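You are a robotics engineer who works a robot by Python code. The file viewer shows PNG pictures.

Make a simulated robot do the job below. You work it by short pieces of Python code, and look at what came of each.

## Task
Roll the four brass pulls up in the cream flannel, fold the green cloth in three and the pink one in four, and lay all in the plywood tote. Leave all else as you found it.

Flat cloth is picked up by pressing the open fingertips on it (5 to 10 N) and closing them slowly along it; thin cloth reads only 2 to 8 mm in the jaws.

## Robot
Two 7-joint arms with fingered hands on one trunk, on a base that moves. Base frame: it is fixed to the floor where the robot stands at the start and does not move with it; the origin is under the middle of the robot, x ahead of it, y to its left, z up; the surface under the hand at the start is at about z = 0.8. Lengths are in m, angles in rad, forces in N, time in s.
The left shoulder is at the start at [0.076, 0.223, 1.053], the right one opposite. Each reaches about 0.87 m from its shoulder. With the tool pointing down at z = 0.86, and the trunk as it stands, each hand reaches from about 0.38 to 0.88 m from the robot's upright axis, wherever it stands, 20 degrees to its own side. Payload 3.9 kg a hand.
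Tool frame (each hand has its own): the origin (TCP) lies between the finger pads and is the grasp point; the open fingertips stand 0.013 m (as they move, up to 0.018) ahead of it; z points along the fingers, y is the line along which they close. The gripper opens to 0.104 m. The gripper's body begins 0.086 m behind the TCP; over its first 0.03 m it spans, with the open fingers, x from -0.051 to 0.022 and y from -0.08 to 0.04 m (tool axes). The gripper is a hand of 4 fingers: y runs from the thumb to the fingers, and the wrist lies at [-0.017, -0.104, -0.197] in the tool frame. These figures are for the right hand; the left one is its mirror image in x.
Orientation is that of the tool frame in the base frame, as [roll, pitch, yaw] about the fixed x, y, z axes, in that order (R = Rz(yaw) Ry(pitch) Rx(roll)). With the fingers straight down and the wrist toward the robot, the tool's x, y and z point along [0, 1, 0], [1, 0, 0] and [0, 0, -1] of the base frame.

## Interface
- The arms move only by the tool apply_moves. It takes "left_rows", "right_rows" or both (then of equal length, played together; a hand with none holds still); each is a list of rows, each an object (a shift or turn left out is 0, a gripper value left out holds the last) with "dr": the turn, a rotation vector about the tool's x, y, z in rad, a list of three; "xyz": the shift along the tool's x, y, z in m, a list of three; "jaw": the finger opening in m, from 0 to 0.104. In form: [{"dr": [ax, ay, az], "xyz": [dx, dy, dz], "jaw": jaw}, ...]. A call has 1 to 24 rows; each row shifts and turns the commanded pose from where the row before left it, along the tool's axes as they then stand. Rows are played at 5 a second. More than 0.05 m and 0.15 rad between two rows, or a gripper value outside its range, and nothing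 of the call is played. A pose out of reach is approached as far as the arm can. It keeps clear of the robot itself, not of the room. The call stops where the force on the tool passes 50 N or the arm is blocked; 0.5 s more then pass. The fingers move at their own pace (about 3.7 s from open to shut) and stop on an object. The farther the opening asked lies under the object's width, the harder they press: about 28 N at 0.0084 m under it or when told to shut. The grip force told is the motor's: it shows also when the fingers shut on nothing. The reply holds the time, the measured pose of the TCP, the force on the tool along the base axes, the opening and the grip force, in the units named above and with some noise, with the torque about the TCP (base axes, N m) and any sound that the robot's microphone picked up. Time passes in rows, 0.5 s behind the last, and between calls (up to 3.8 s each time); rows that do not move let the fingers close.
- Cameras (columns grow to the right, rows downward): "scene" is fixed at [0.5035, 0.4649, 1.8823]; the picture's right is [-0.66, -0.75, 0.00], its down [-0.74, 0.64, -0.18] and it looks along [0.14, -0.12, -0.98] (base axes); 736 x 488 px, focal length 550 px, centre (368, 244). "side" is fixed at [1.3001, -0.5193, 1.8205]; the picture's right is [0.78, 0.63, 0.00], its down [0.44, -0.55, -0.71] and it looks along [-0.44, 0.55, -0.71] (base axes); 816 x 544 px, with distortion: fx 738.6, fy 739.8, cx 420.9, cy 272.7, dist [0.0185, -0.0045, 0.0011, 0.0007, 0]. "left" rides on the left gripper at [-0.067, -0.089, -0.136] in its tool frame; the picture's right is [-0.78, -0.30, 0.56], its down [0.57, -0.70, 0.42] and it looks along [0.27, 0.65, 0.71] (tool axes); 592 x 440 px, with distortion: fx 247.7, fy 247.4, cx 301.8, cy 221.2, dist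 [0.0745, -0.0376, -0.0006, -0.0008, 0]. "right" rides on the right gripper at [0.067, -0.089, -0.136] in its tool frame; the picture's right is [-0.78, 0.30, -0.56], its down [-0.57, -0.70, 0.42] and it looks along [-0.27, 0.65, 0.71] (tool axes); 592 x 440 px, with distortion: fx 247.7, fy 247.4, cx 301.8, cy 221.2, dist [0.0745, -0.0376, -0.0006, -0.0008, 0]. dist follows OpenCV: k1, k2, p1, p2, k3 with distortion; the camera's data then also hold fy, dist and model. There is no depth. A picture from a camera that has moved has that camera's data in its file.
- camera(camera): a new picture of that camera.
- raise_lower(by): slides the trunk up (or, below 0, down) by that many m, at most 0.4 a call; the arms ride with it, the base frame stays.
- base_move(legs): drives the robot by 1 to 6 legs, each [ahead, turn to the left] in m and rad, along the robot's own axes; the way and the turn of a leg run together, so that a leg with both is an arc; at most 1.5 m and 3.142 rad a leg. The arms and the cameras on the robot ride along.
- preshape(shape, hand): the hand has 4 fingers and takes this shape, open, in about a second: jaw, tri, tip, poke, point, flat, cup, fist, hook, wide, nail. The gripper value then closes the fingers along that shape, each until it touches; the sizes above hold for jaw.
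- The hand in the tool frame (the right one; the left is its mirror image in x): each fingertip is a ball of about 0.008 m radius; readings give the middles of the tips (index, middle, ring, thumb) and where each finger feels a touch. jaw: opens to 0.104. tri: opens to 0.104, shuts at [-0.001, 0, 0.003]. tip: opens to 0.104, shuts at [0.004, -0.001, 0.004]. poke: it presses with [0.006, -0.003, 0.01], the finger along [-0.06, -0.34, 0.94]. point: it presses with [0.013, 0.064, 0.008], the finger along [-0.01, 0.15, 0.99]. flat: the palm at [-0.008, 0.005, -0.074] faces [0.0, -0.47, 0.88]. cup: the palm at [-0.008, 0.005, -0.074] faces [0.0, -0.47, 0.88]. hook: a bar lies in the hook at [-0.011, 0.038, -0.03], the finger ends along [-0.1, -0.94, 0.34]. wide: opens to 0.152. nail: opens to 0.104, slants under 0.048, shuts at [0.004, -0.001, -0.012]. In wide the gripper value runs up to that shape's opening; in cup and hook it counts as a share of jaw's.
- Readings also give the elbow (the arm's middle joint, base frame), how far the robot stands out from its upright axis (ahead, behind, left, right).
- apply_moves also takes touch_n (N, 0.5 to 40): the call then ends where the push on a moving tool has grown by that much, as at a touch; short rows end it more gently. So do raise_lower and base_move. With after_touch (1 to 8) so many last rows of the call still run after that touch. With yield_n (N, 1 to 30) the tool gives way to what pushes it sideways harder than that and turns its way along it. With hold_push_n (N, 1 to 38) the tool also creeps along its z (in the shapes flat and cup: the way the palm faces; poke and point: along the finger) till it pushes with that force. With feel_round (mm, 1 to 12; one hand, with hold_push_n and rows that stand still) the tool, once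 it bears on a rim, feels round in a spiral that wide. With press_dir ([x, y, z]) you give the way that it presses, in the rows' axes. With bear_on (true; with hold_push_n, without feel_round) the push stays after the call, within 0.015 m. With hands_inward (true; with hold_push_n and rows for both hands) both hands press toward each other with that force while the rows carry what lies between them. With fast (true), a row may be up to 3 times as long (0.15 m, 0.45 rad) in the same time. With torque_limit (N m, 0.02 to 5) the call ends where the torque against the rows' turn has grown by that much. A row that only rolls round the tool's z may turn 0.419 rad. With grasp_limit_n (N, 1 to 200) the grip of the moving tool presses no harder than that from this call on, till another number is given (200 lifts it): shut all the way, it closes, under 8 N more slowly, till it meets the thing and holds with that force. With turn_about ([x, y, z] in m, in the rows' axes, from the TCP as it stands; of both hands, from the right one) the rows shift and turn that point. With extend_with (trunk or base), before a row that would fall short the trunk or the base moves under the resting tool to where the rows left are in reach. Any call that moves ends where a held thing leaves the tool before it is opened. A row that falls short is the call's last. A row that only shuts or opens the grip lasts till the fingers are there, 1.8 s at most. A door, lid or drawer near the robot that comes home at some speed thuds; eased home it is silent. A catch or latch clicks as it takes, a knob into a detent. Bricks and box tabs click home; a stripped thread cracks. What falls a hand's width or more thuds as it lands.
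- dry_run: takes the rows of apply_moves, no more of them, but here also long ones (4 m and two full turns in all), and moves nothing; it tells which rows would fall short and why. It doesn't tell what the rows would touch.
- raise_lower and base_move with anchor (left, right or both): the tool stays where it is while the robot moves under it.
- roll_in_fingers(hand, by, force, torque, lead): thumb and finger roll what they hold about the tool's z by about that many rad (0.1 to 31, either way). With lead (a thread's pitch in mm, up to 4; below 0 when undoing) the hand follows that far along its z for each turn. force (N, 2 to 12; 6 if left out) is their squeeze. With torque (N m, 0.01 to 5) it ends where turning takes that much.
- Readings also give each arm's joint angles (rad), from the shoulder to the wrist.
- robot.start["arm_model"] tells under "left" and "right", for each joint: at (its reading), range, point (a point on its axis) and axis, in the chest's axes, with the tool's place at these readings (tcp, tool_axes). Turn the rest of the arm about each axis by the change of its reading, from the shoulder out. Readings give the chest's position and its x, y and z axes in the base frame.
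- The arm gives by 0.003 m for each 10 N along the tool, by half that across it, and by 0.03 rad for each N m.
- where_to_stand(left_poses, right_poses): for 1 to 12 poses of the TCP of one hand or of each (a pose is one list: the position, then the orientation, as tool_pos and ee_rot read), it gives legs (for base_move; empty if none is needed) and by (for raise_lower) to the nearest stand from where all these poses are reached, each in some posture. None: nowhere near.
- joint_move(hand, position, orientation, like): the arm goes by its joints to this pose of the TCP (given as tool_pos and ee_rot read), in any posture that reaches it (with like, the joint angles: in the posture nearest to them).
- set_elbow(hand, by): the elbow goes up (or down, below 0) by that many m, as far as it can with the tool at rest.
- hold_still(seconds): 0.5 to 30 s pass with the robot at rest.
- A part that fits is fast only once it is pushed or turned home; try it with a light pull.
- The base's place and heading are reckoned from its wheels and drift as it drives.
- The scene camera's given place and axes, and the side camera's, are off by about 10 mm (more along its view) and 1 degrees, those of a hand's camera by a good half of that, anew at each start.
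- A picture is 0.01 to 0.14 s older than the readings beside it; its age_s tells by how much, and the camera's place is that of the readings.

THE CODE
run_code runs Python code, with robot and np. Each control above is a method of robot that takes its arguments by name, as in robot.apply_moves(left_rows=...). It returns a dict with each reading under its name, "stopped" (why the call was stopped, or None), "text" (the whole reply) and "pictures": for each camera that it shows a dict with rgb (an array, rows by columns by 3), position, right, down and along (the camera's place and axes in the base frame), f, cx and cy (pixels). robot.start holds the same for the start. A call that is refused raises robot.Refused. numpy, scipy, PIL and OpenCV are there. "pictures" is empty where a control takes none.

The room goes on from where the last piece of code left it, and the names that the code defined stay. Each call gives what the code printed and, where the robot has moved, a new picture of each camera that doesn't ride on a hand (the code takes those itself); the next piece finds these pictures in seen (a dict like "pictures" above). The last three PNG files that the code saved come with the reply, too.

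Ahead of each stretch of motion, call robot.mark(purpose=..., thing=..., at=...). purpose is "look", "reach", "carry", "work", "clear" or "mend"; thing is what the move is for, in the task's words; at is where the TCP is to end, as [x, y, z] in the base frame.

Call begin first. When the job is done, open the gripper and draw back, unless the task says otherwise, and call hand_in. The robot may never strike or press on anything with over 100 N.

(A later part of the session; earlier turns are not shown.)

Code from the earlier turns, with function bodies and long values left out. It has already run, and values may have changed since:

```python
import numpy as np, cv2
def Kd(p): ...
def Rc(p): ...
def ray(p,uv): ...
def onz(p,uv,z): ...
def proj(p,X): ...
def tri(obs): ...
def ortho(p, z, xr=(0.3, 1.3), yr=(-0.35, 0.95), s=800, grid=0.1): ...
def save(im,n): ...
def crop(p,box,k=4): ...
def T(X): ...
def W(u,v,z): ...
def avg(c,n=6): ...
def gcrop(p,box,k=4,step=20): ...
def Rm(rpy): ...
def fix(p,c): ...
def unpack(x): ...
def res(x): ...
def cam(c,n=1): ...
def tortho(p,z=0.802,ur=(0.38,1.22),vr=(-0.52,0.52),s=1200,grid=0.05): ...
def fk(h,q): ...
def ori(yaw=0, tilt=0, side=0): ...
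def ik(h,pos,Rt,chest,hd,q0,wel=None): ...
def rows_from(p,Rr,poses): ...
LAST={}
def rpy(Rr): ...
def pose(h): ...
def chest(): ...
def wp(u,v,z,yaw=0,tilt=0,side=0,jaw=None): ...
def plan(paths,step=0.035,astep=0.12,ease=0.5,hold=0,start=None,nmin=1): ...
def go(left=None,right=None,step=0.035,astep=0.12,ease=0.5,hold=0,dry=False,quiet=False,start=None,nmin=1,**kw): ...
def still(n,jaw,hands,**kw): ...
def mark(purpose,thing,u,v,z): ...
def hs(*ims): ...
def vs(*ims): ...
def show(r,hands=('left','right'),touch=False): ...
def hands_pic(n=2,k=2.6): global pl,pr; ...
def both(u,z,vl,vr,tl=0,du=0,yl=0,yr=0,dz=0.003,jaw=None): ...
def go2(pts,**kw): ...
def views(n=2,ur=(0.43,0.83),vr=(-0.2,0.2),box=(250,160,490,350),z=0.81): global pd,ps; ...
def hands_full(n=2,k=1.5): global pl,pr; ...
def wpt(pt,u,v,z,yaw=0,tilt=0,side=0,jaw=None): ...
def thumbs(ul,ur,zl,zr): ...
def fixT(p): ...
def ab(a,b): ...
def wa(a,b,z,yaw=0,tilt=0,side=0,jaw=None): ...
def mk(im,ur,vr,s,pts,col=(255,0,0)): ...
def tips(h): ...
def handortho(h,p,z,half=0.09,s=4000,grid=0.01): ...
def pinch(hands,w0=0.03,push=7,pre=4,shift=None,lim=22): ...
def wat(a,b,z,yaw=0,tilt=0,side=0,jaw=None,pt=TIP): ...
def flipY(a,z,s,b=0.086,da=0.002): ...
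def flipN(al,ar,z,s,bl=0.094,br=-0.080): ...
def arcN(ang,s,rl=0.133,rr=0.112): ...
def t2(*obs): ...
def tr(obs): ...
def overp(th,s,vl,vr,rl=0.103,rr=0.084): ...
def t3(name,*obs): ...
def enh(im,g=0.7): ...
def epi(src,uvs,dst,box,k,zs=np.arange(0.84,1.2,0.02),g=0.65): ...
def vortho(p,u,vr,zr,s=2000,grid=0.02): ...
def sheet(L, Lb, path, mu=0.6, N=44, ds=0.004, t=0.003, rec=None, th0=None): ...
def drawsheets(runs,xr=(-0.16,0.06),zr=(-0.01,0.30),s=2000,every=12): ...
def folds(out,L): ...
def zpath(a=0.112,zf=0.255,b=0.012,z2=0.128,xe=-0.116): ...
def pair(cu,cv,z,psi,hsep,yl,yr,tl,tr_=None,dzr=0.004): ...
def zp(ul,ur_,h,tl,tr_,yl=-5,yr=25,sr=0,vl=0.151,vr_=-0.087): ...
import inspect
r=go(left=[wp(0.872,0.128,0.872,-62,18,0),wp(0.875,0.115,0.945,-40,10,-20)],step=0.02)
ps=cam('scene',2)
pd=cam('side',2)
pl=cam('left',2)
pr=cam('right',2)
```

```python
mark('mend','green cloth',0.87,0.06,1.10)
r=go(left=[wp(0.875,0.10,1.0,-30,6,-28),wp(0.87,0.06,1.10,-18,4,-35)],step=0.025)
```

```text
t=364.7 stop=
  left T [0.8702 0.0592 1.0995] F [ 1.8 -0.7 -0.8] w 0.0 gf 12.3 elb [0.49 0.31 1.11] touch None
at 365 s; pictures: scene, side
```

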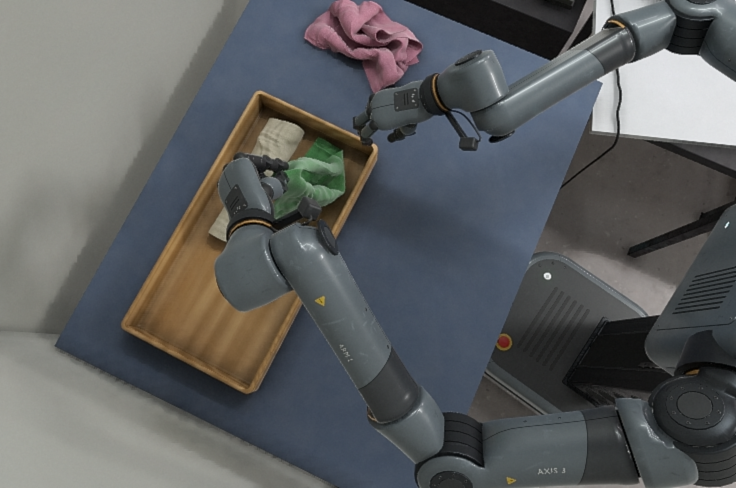

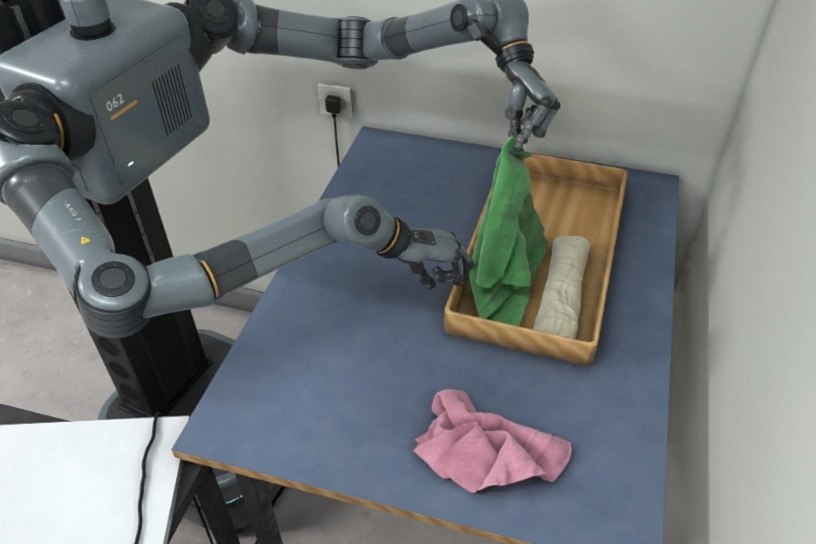

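```python
ps=cam('scene',2); pd=cam('side',2); pl=cam('left',2); pr=cam('right',2)
save(hs(gcrop(ps,(170,60,430,320),3),gcrop(pd,(400,110,660,370),3)),'a.png')
save(hs(enh(gcrop(pl,(0,0,592,440),1.4,40),0.7),enh(gcrop(pr,(0,0,592,440),1.4,40),0.7)),'b.png')
```

```text
at 367 s; pictures: a.png, b.png
```

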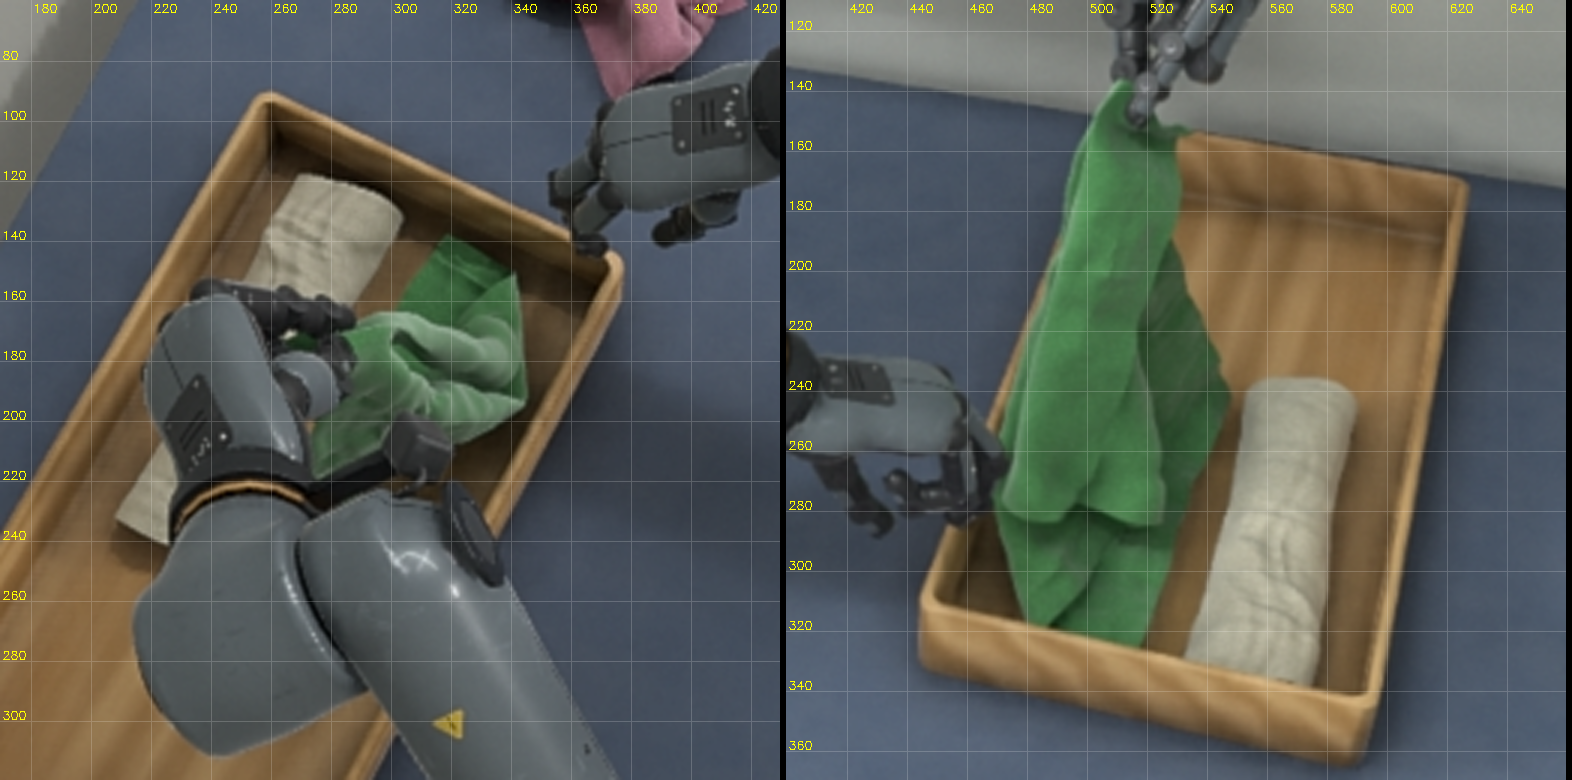

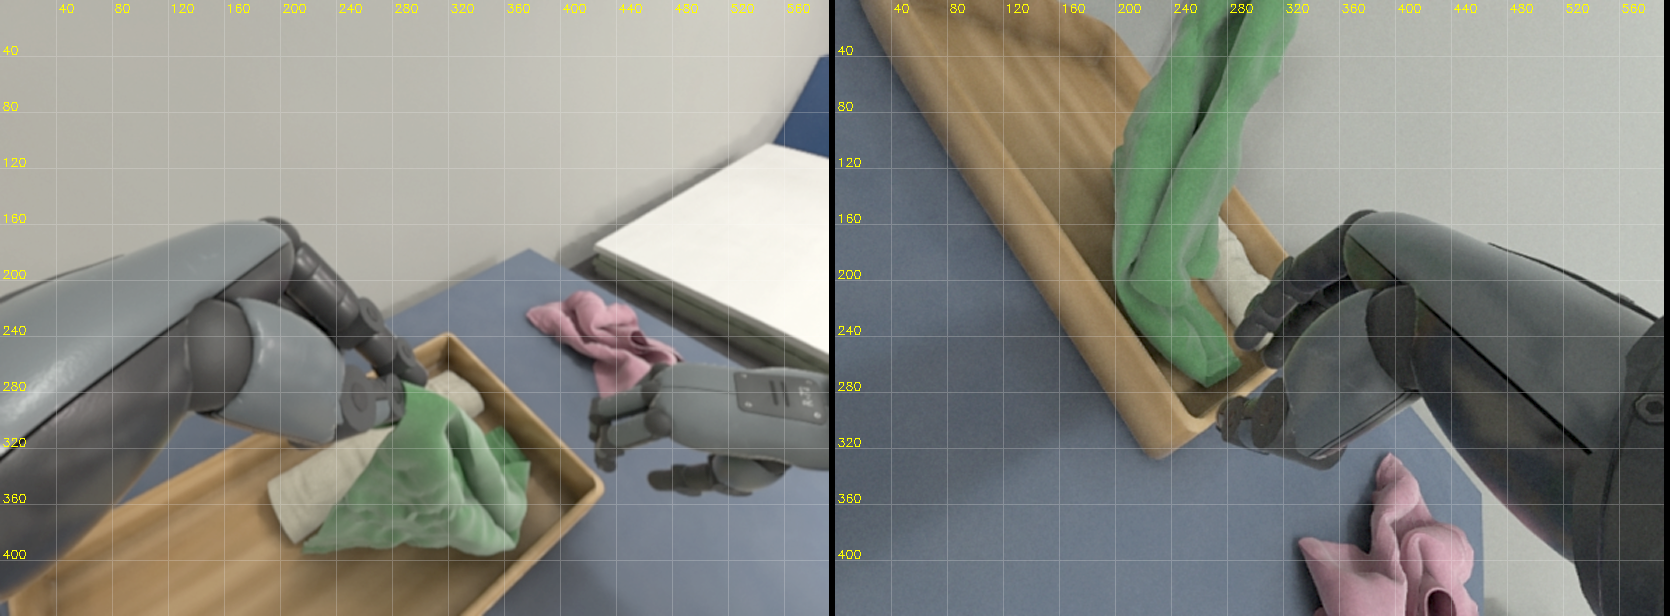

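```python
ps=cam('scene',6); pd=cam('side',6); pl=cam('left',6); pr=cam('right',6)
def genh(im):
    g=im[...,1].astype(np.float32); m=(im[...,1].astype(int)-im[...,0]>15)
    lo,hi=np.percentile(g[m],[1,99.5]); x=np.clip((g-lo)/(hi-lo),0,1)
    b=cv2.GaussianBlur(x,(0,0),12); x=np.clip(0.5+(x-b)*2.2+(b-0.5)*0.7,0,1)
    out=np.dstack([x*200,x*255,x*200]).astype(np.uint8)
    return np.where(m[...,None],out,im)
def ggrid(im,box,k,step=20):
    x0,y0,x1,y1=box; im=im.copy()
    for x in range((x0//step+1)*step,x1,step):
        c=int((x-x0+0.5)*k); cv2.line(im,(c,14),(c,24),(255,255,0),1); cv2.putText(im,str(x),(c-10,12),0,0.4,(255,255,0),1)
    for y in range((y0//step+1)*step,y1,step):
        c=int((y-y0+0.5)*k); cv2.line(im,(28,c),(38,c),(255,255,0),1); cv2.putText(im,str(y),(2,c+4),0,0.4,(255,255,0),1)
    return im
def gz(p,box,k,step=20): return ggrid(genh(crop(p,box,k)),box,k,step)
save(hs(gz(pd,(450,125,570,335),4.5),gz(pr,(170,0,350,290),3.26)),'a.png')
save(hs(gz(ps,(255,125,360,230),7),gz(pl,(210,260,390,410),4.9)),'b.png')
```

```text
at 367 s; pictures: a.png, b.png
```

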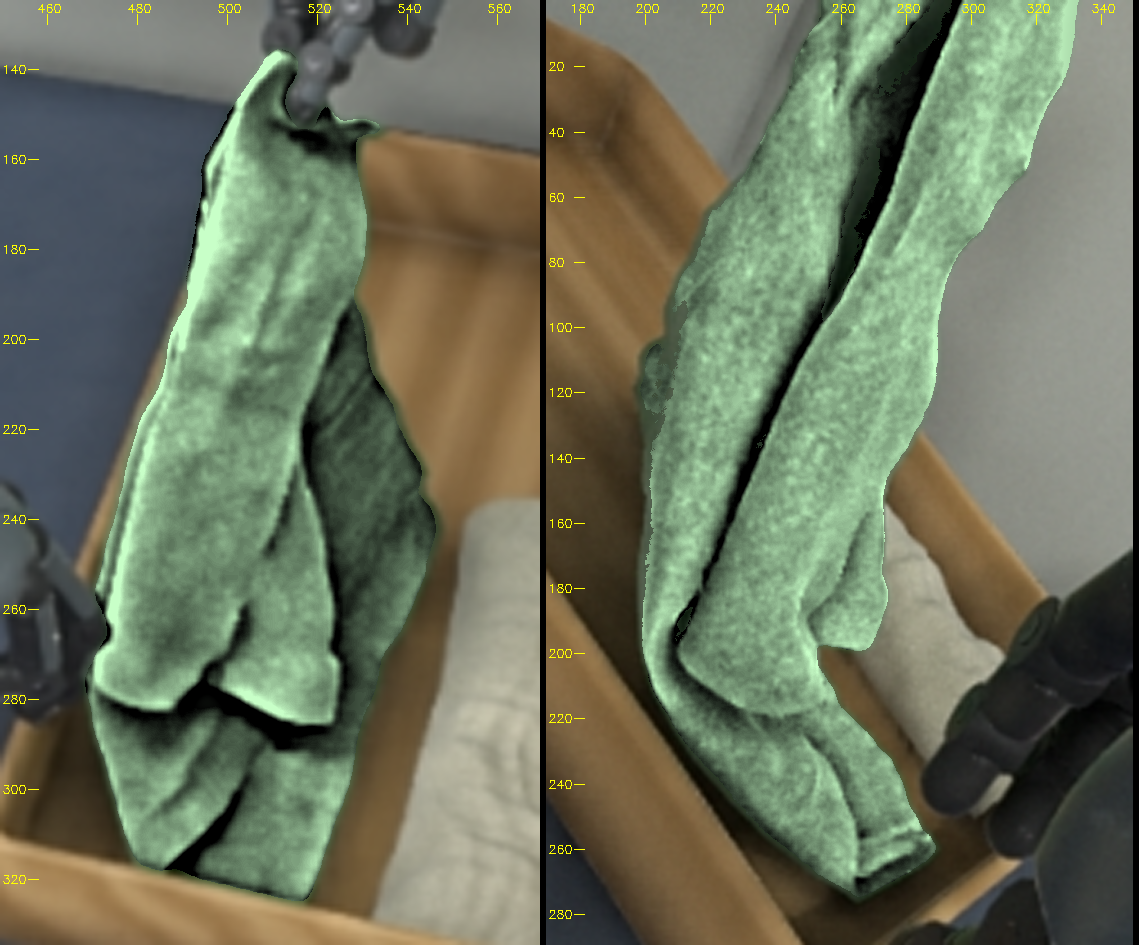

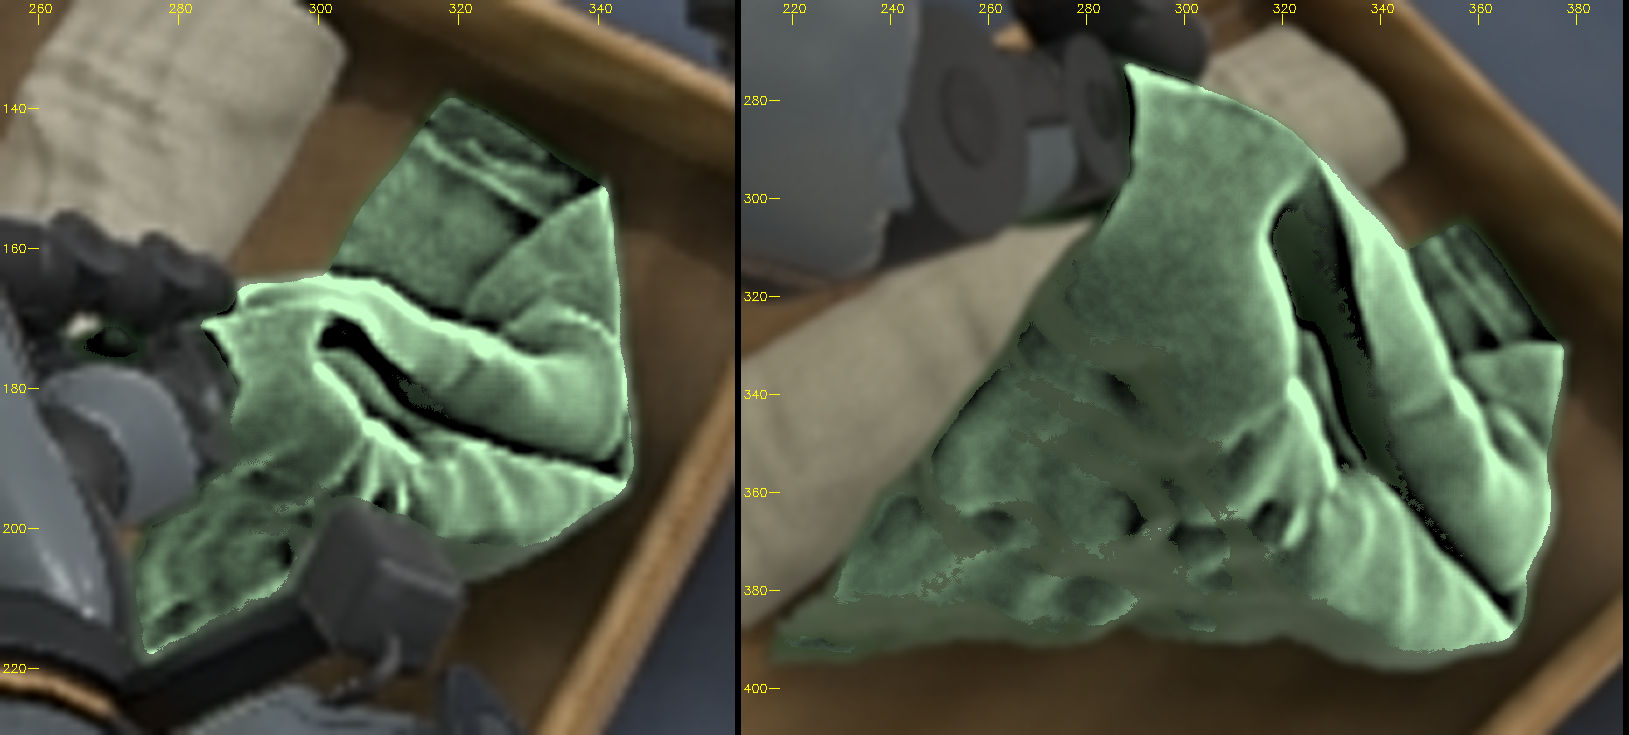

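```python
PS,PD=fixT(ps),fixT(pd)
A=t3('A',(PD,(471,277)),(pr,(210,199)),(PS,(341.5,191)),(pl,(367,382)))
t3('A2',(pr,(210,199)),(pl,(367,382)))
t3('A3',(PD,(471,277)),(PS,(341.5,191)))
t3('B',(PD,(486,282)),(pr,(243,219)))
t3('C',(PD,(495,277)),(pr,(253,198)))
t3('D',(PD,(524,285)),(pr,(268,198)))
t3('top',(PD,(512,136)),(PS,(284,170.5)),(pl,(288,273)))
def marks(im,p,box,k,pts):
    im=im.copy()
    for n,X in pts.items():
        q=(proj(p,W(*X))[0]-np.array(box[:2])+0.5)*k
        cv2.circle(im,tuple(q.astype(int).tolist()),4,(255,0,0),1); cv2.putText(im,str(n),tuple((q+5).astype(int).tolist()),0,0.45,(255,60,60),1)
    return im
# top edge, by epipolar lines from the right camera
b=(310,250,390,400)
save(hs(epi(pr,[(210,199),(222,165),(240,125),(262,88),(280,40),(292,5)],pl,(270,260,390,400),6,zs=np.arange(0.84,1.12,0.02)),
        epi(pr,[(210,199),(222,165),(240,125),(262,88),(280,40),(292,5)],PS,(275,130,360,215),9.9,zs=np.arange(0.84,1.12,0.02))),'a.png')
save(hs(enh(crop(pr,(185,140,295,250),7),0.7),enh(crop(pd,(455,230,540,315),9),0.7)),'b.png')
```

```text
A [ 0.8212 -0.0122  0.8566] [0.0075 0.0081 0.0018 0.004 ]
A2 [ 0.8169 -0.0106  0.8692] [0.0003 0.0003]
A3 [ 0.8221 -0.0131  0.8474] [0.0014 0.0014]
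B [ 0.8512 -0.0337  0.8581] [0.0035 0.0035]
C [ 0.867  -0.0225  0.8698] [0.0007 0.0007]
D [ 0.919  -0.0139  0.85  ] [0.0035 0.0035]
top [0.8612 0.0623 1.1185] [0.0024 0.0028 0.0015]
at 367 s; pictures: a.png, b.png
```

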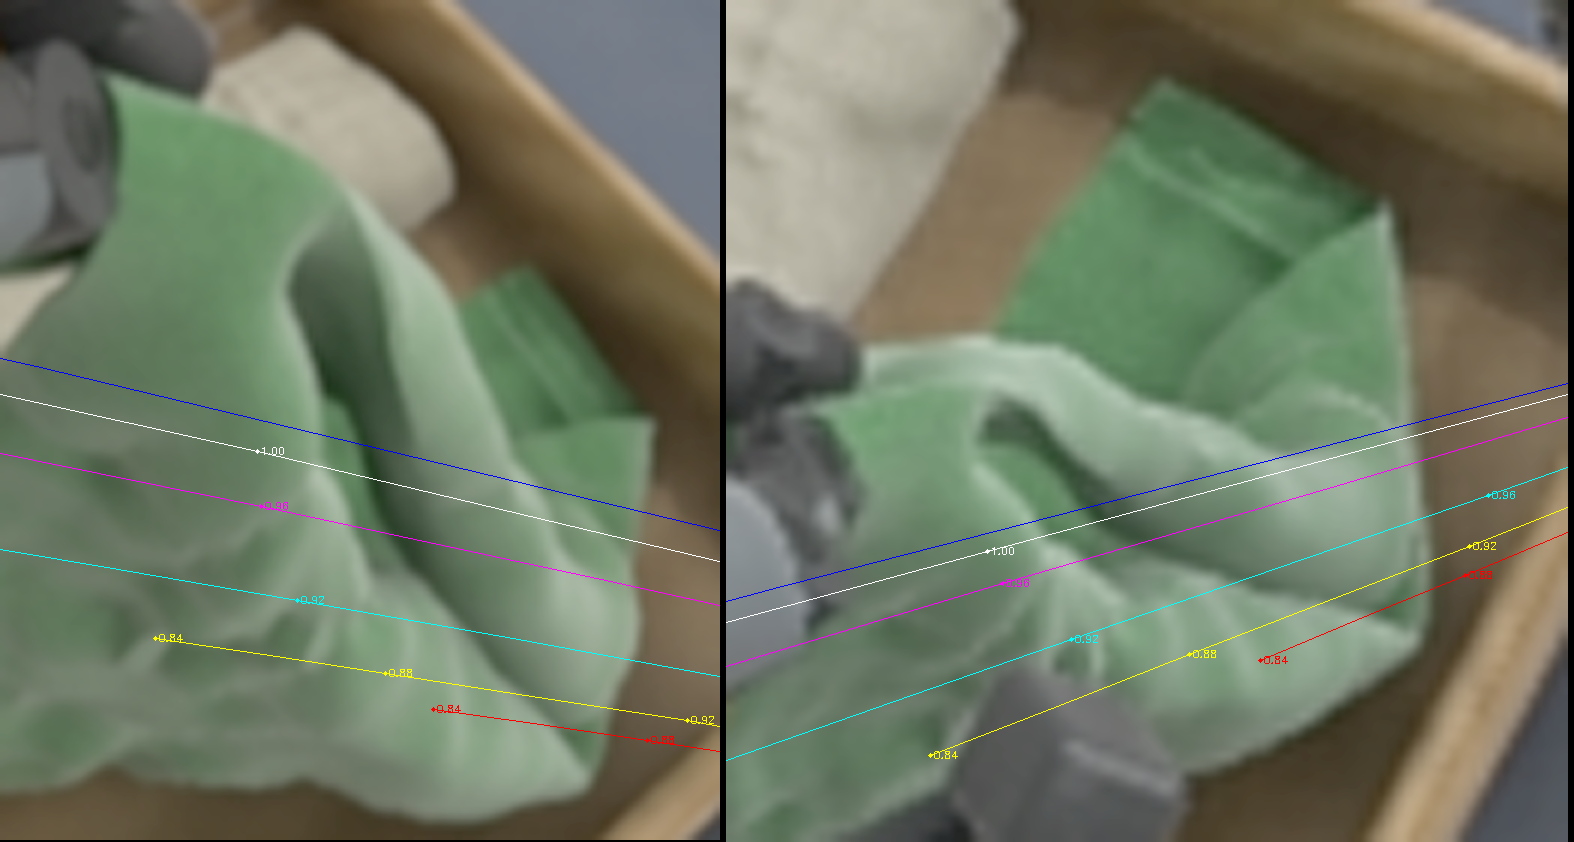

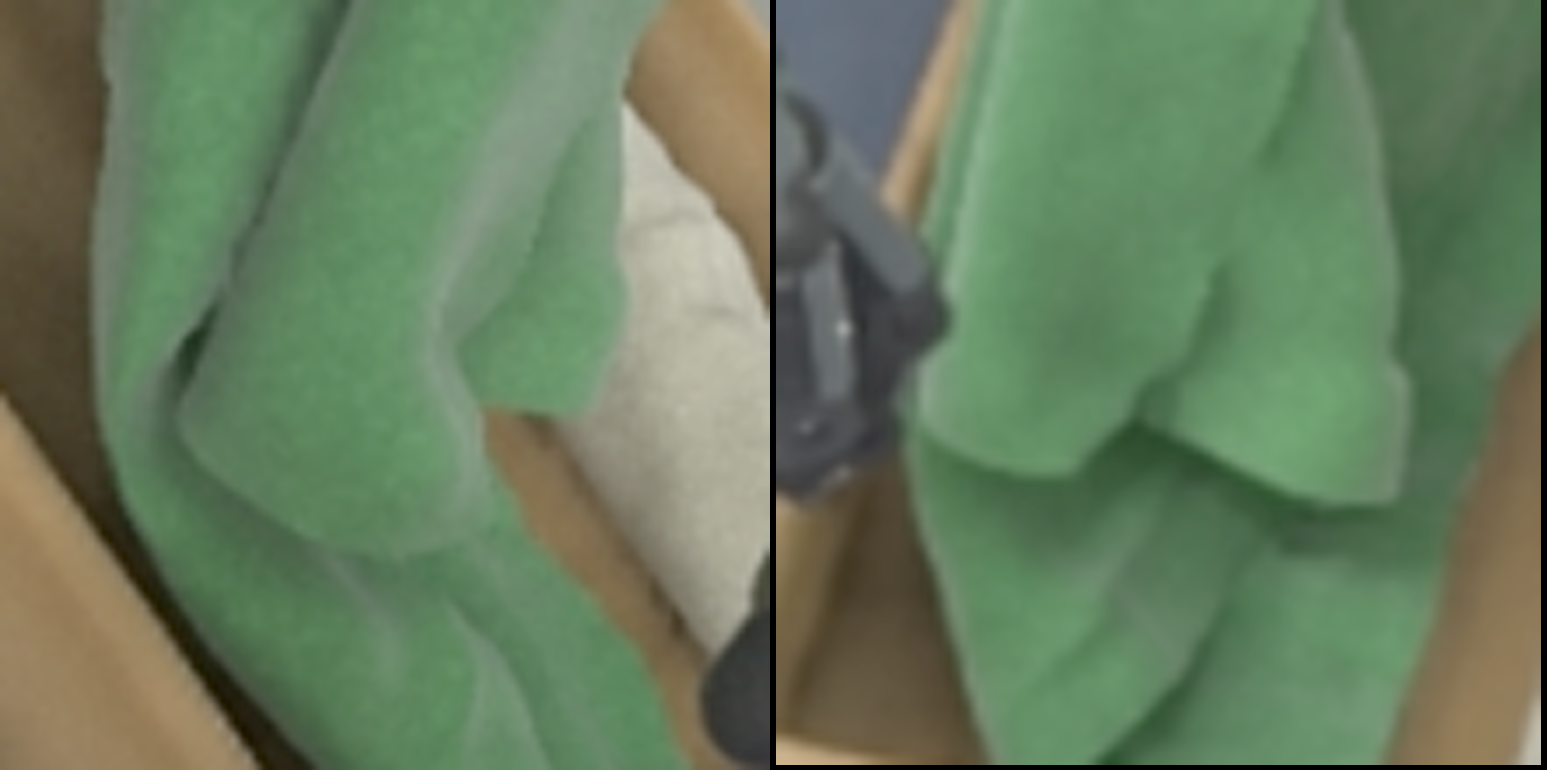

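```python
am=robot.start['arm_model']
for h in ('left','right'):
    js=am[h]['joints'] if isinstance(am[h],dict) and 'joints' in am[h] else am[h]
    print(h,np.round(LAST[h+'_joint angles'],2))
print(str(am['right'])[:1500])
r=go(left=[wp(0.87,0.04,1.22,20,4,-35)],right=[wp(0.77,-0.13,1.0,-30,10,55,0.035)],dry=True)
```

```text
left [ 0.8   0.92 -0.26  1.52  1.4  -1.21  0.48]
right [ 1.06  0.65 -1.18  1.66  0.7  -0.79  0.73]
{'at': [1.15907, 1.00828, -0.71017, 1.67464, -2.10452, 1.4851, -2.36597], 'range': [[-1.15192, 2.96706], [-0.40143, 2.56563], [-2.56563, 2.56563], [0.03491, 2.51327], [-2.86234, 2.86234], [-2.00713, 2.00713], [-3.00197, 3.00197]], 'point': [[0.0698, -0.1536, 0.0001], [0.0886, -0.2195, 0.0118], [0.149, -0.2812, 0.0033], [0.3105, -0.4064, -0.0059], [0.4005, -0.3494, 0.0319], [0.5088, -0.1435, 0.0904], [0.542, -0.1433, 0.0465]], 'axis': [[-0.0001, -0.9554, 0.2955], [-0.4001, -0.2708, -0.8756], [0.696, -0.7113, -0.0981], [-0.1912, -0.3153, 0.9295], [0.6161, 0.6986, 0.3638], [-0.5606, 0.7134, -0.4206], [0.6041, 0.0048, -0.7969]], 'slides': [False, False, False, False, False, False, False], 'tcp': [0.6137, -0.1257, -0.1058], 'tool_axes': [[-0.0037, 1.0, 0.0032], [1.0, 0.0037, 0.0028], [0.0028, 0.0032, -1.0]]}
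DRY 12 rows: every row is in reach
left fingertips at the last pose, as now bent (base frame): [[0.793, 0.367, 1.221], [0.756, 0.4, 1.26], [0.741, 0.413, 1.255], [0.783, 0.37, 1.215]]
right fingertips at the last pose, as now bent (base frame): [[0.781, 0.183, 1.009], [0.782, 0.171, 0.993], [0.744, 0.117, 1.005], [0.739, 0.182, 0.995]]
at 367 s; pictures: scene, side
```

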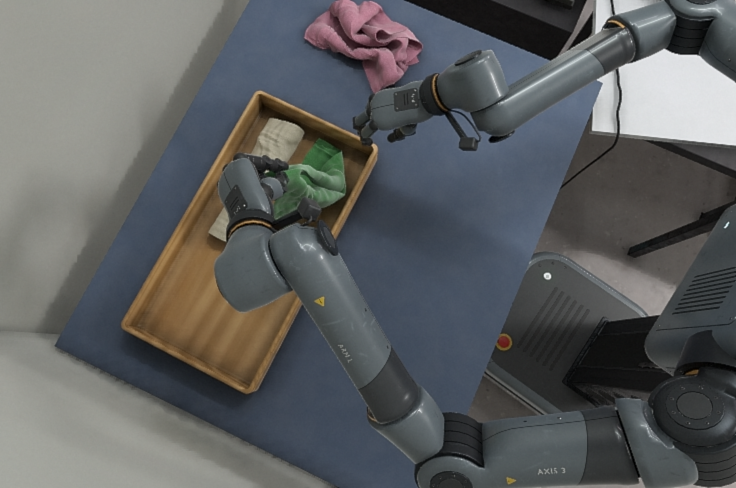

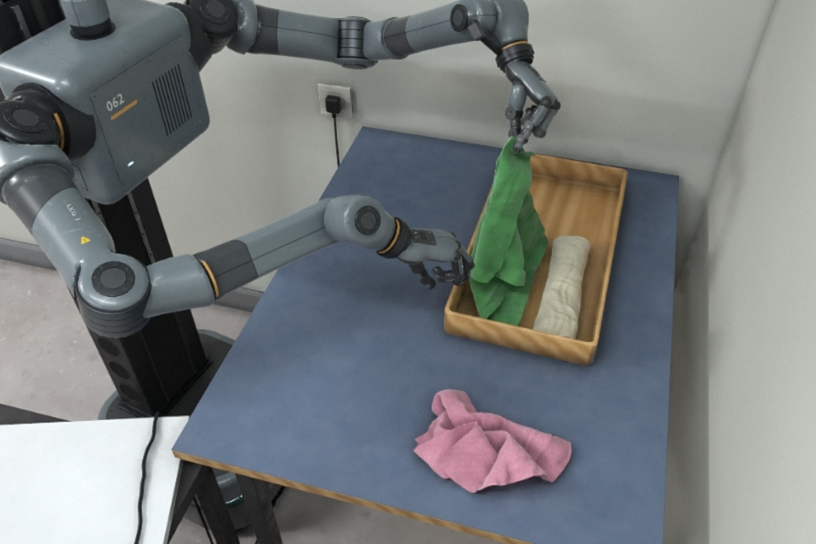

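```python
mark('reach','green cloth',0.77,-0.13,1.0)
r=go(left=[wp(0.87,0.045,1.225,22,4,-35)],right=[wp(0.775,-0.135,1.0,-15,10,55,0.035)],step=0.02)
```

```text
t=370.3 stop=
  left T [0.8707 0.0454 1.2234] F [ 0.1  0.3 -0.9] w 0.0 gf 13.4 elb [0.51 0.31 1.16] touch None
  right T [ 0.7751 -0.135   0.9998] F [1.2 1.5 0. ] w 0.0352 gf 0.0 elb [ 0.32 -0.44  0.99] touch None
at 370 s; pictures: scene, side
```

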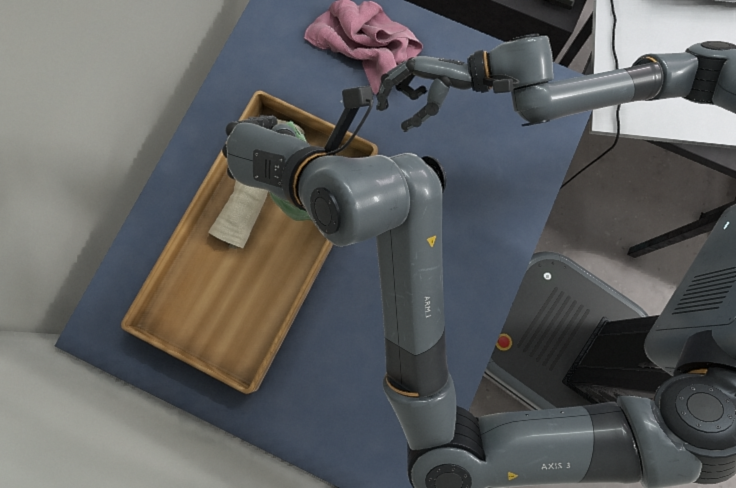

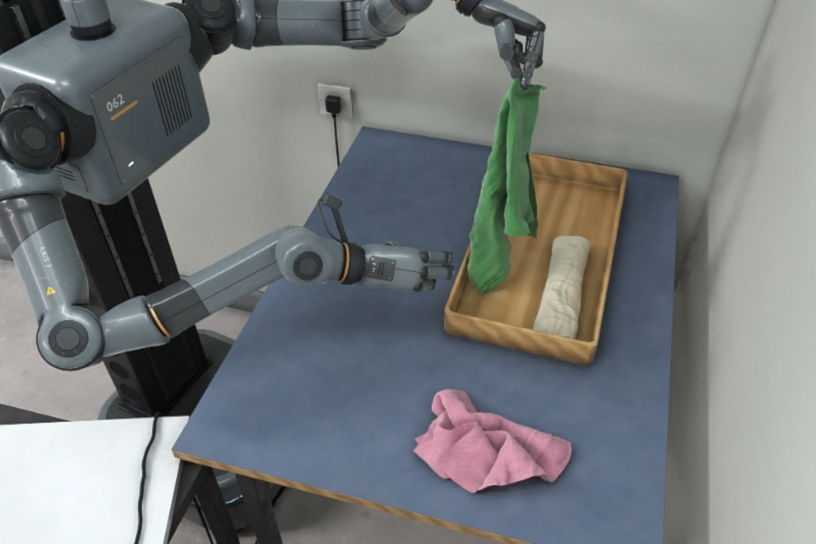

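```python
ps=cam('scene',4); pd=cam('side',4); pl=cam('left',4); pr=cam('right',4); PS,PD=fixT(ps),fixT(pd)
save(hs(gz(pd,(450,80,590,335),3.6),gz(pr,(150,0,450,440),2.09)),'a.png')
save(hs(gz(ps,(235,105,380,250),5),gz(pl,(200,230,440,440),3.45)),'b.png')
```

```text
at 372 s; pictures: a.png, b.png
```

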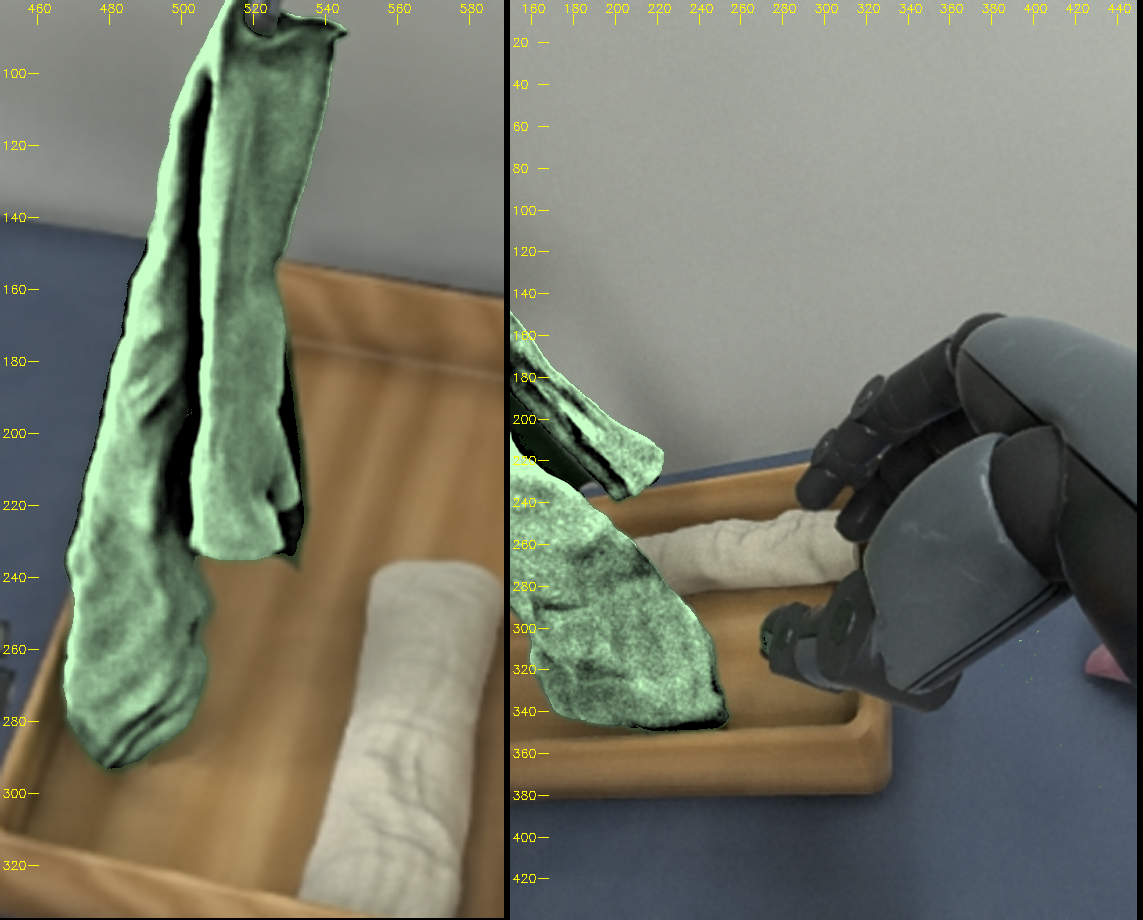

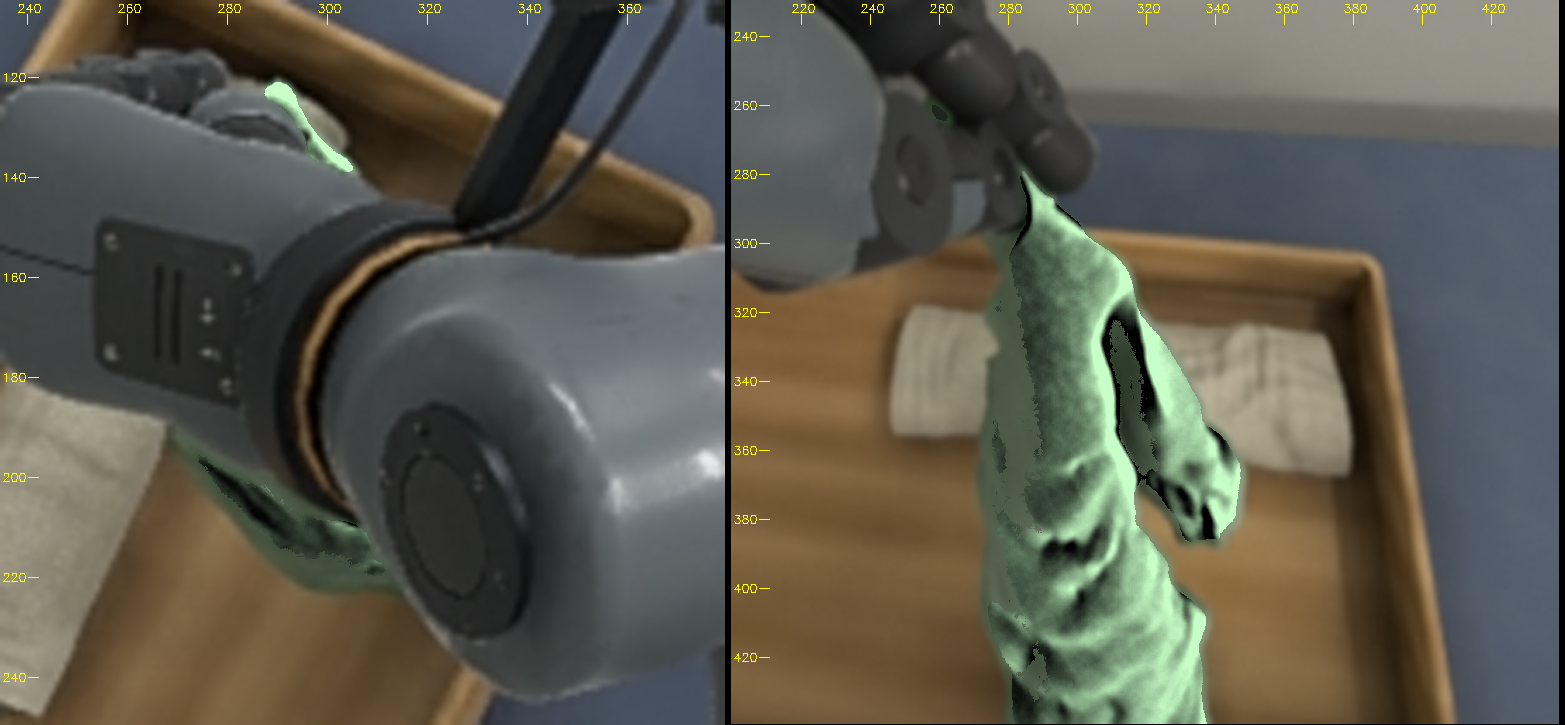

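```python
ps=cam('scene',6); pd=cam('side',8); pl=cam('left',8); pr=cam('right',8); PS,PD=fixT(ps),fixT(pd)
def ez(p,box,k,g=0.7,step=10): return ggrid(enh(crop(p,box,k),g),box,k,step)
save(hs(ez(pd,(485,165,550,250),8),ez(pr,(130,130,240,260),5.23),ez(pl,(300,320,365,400),8.5)),'a.png')
save(hs(gz(pd,(485,165,550,250),8,10),gz(pr,(130,130,240,260),5.23,10),gz(pl,(300,320,365,400),8.5,10)),'b.png')
save(ez(pr,(0,0,330,380),2.4,0.7,20),'c.png')
```

```text
at 372 s; pictures: a.png, b.png, c.png
```

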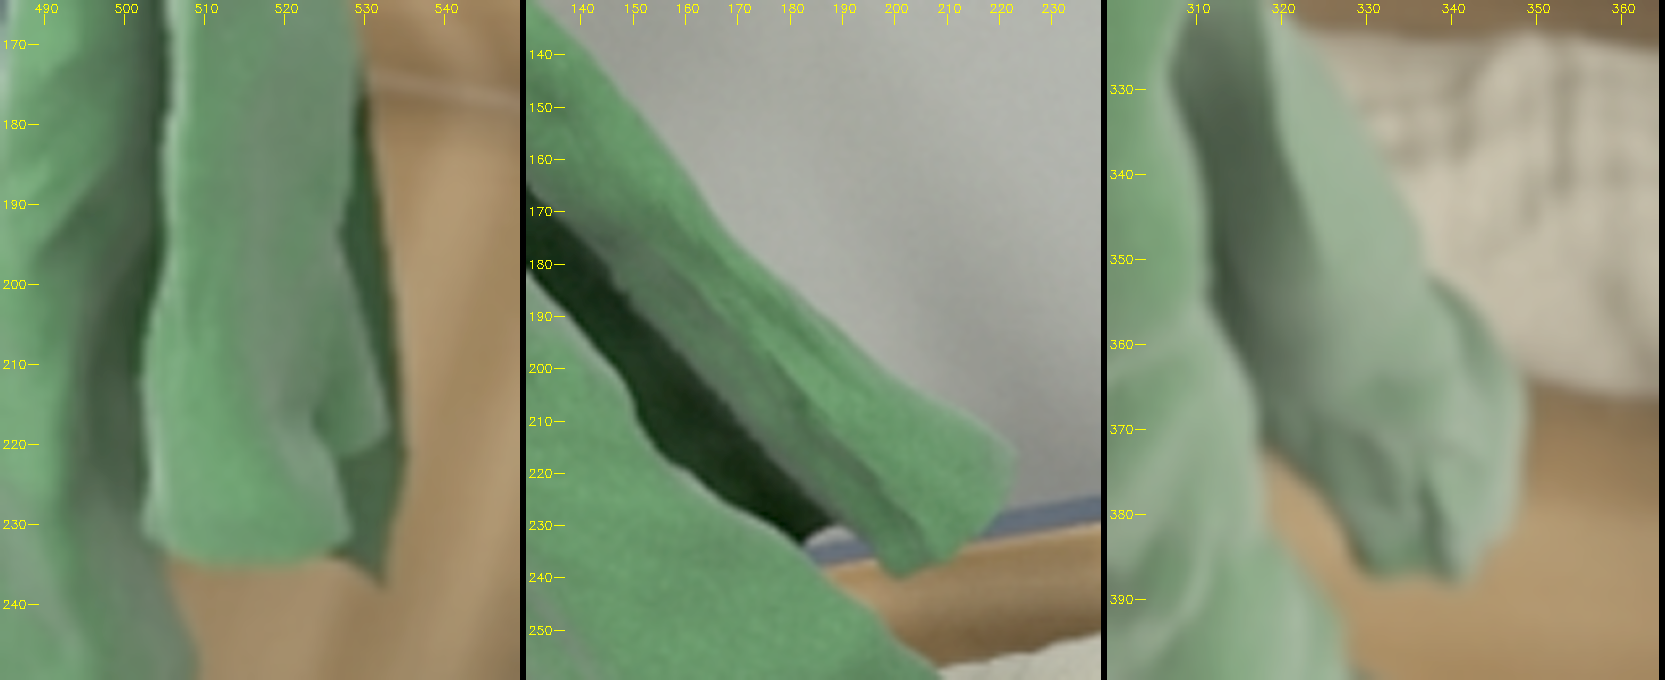

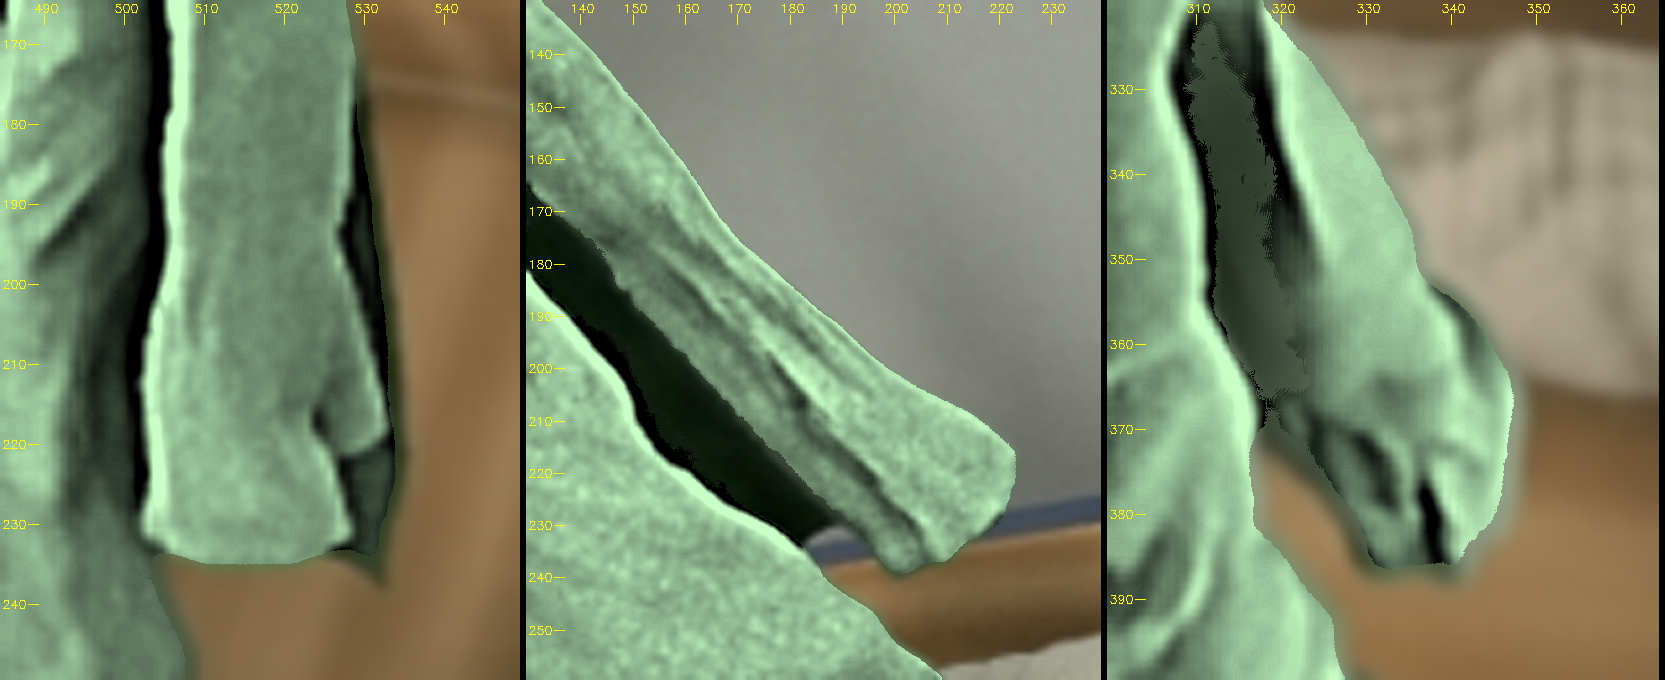

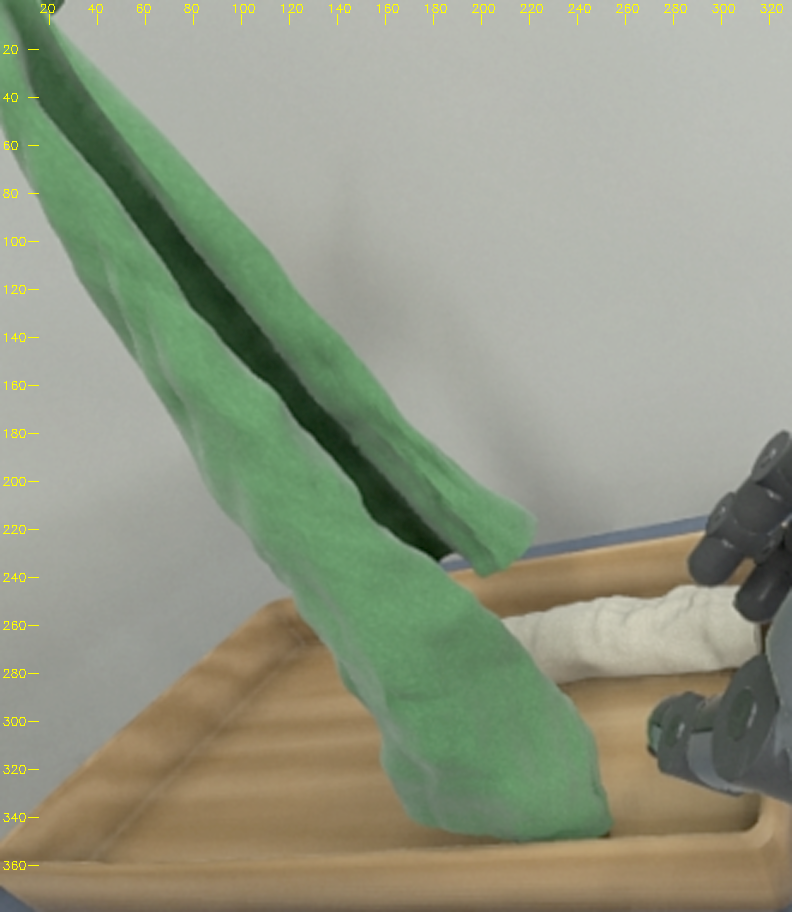

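```python
t3('corner LR',(pr,(200,240)),(pl,(330.5,387)))
t3('p2 LR',(pr,(209,237)),(pl,(341,388)))
t3('p3 LR',(pr,(219,228)),(pl,(347,380)))
t3('p4 LR',(pr,(223,217)),(pl,(348.5,367)))
t3('corner RD',(pr,(200,240)),(PD,(502.5,231)))
t3('corner LD',(pl,(330.5,387)),(PD,(502.5,231)))
t3('p2 RD',(pr,(209,237)),(PD,(506,234)))
t3('p4 RD',(pr,(223,217)),(PD,(528,231)))
t3('p4 LD',(pl,(348.5,367)),(PD,(528,231)))
print('cams',T(pr['position']),T(pl['position']),T(PD['position']))
uvs=[(200,240),(209,237),(219,228),(223,217),(185,223),(165,203),(147,182)]
def epi2(src,uvs,dst,box,k,ds,g=0.7):
    im=enh(crop(dst,box,k),g).copy(); cols=[(255,0,0),(255,255,0),(0,255,255),(255,0,255),(255,255,255),(0,0,255),(0,0,0)]
    for j,uv in enumerate(uvs):
        v=ray(src,uv); v=v/np.linalg.norm(v); P=np.array([src['position']+v*d for d in ds]); q=(proj(dst,P)-np.array(box[:2])+0.5)*k
        for i in range(len(ds)-1): cv2.line(im,tuple(q[i].astype(int).tolist()),tuple(q[i+1].astype(int).tolist()),cols[j%7],1)
        for i in range(len(ds)):
            cv2.circle(im,tuple(q[i].astype(int).tolist()),2,cols[j%7],-1); cv2.putText(im,'%.2f'%ds[i],tuple((q[i].astype(int)+3).tolist()),0,0.35,cols[j%7],1)
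    return im
ds=np.arange(0.24,0.42,0.02)
save(hs(epi2(pr,uvs,PD,(475,165,560,255),8,ds),epi2(pr,uvs,pl,(295,320,375,410),8,ds)),'a.png')
```

```text
corner LR [0.8702 0.0017 0.9721] [0.0006 0.0006]
p2 LR [ 0.8695 -0.0118  0.9747] [0.0004 0.0004]
p3 LR [ 0.8793 -0.0208  0.9778] [0.0017 0.0017]
p4 LR [ 0.8931 -0.0231  0.9839] [0.0018 0.0018]
corner RD [ 0.8688 -0.0032  0.9704] [0.0042 0.0042]
corner LD [0.8702 0.001  0.962 ] [0.002 0.002]
p2 RD [ 0.8763 -0.0091  0.9686] [0.003 0.003]
p4 RD [ 0.9133 -0.0097  0.977 ] [0.0033 0.0033]
p4 LD [ 0.9033 -0.0187  0.9835] [0.0114 0.0114]
cams [ 0.6521 -0.1828  1.1092] [0.7772 0.023  1.3672] [ 0.9976 -0.9765  1.8239]
at 372 s; pictures: a.png
```

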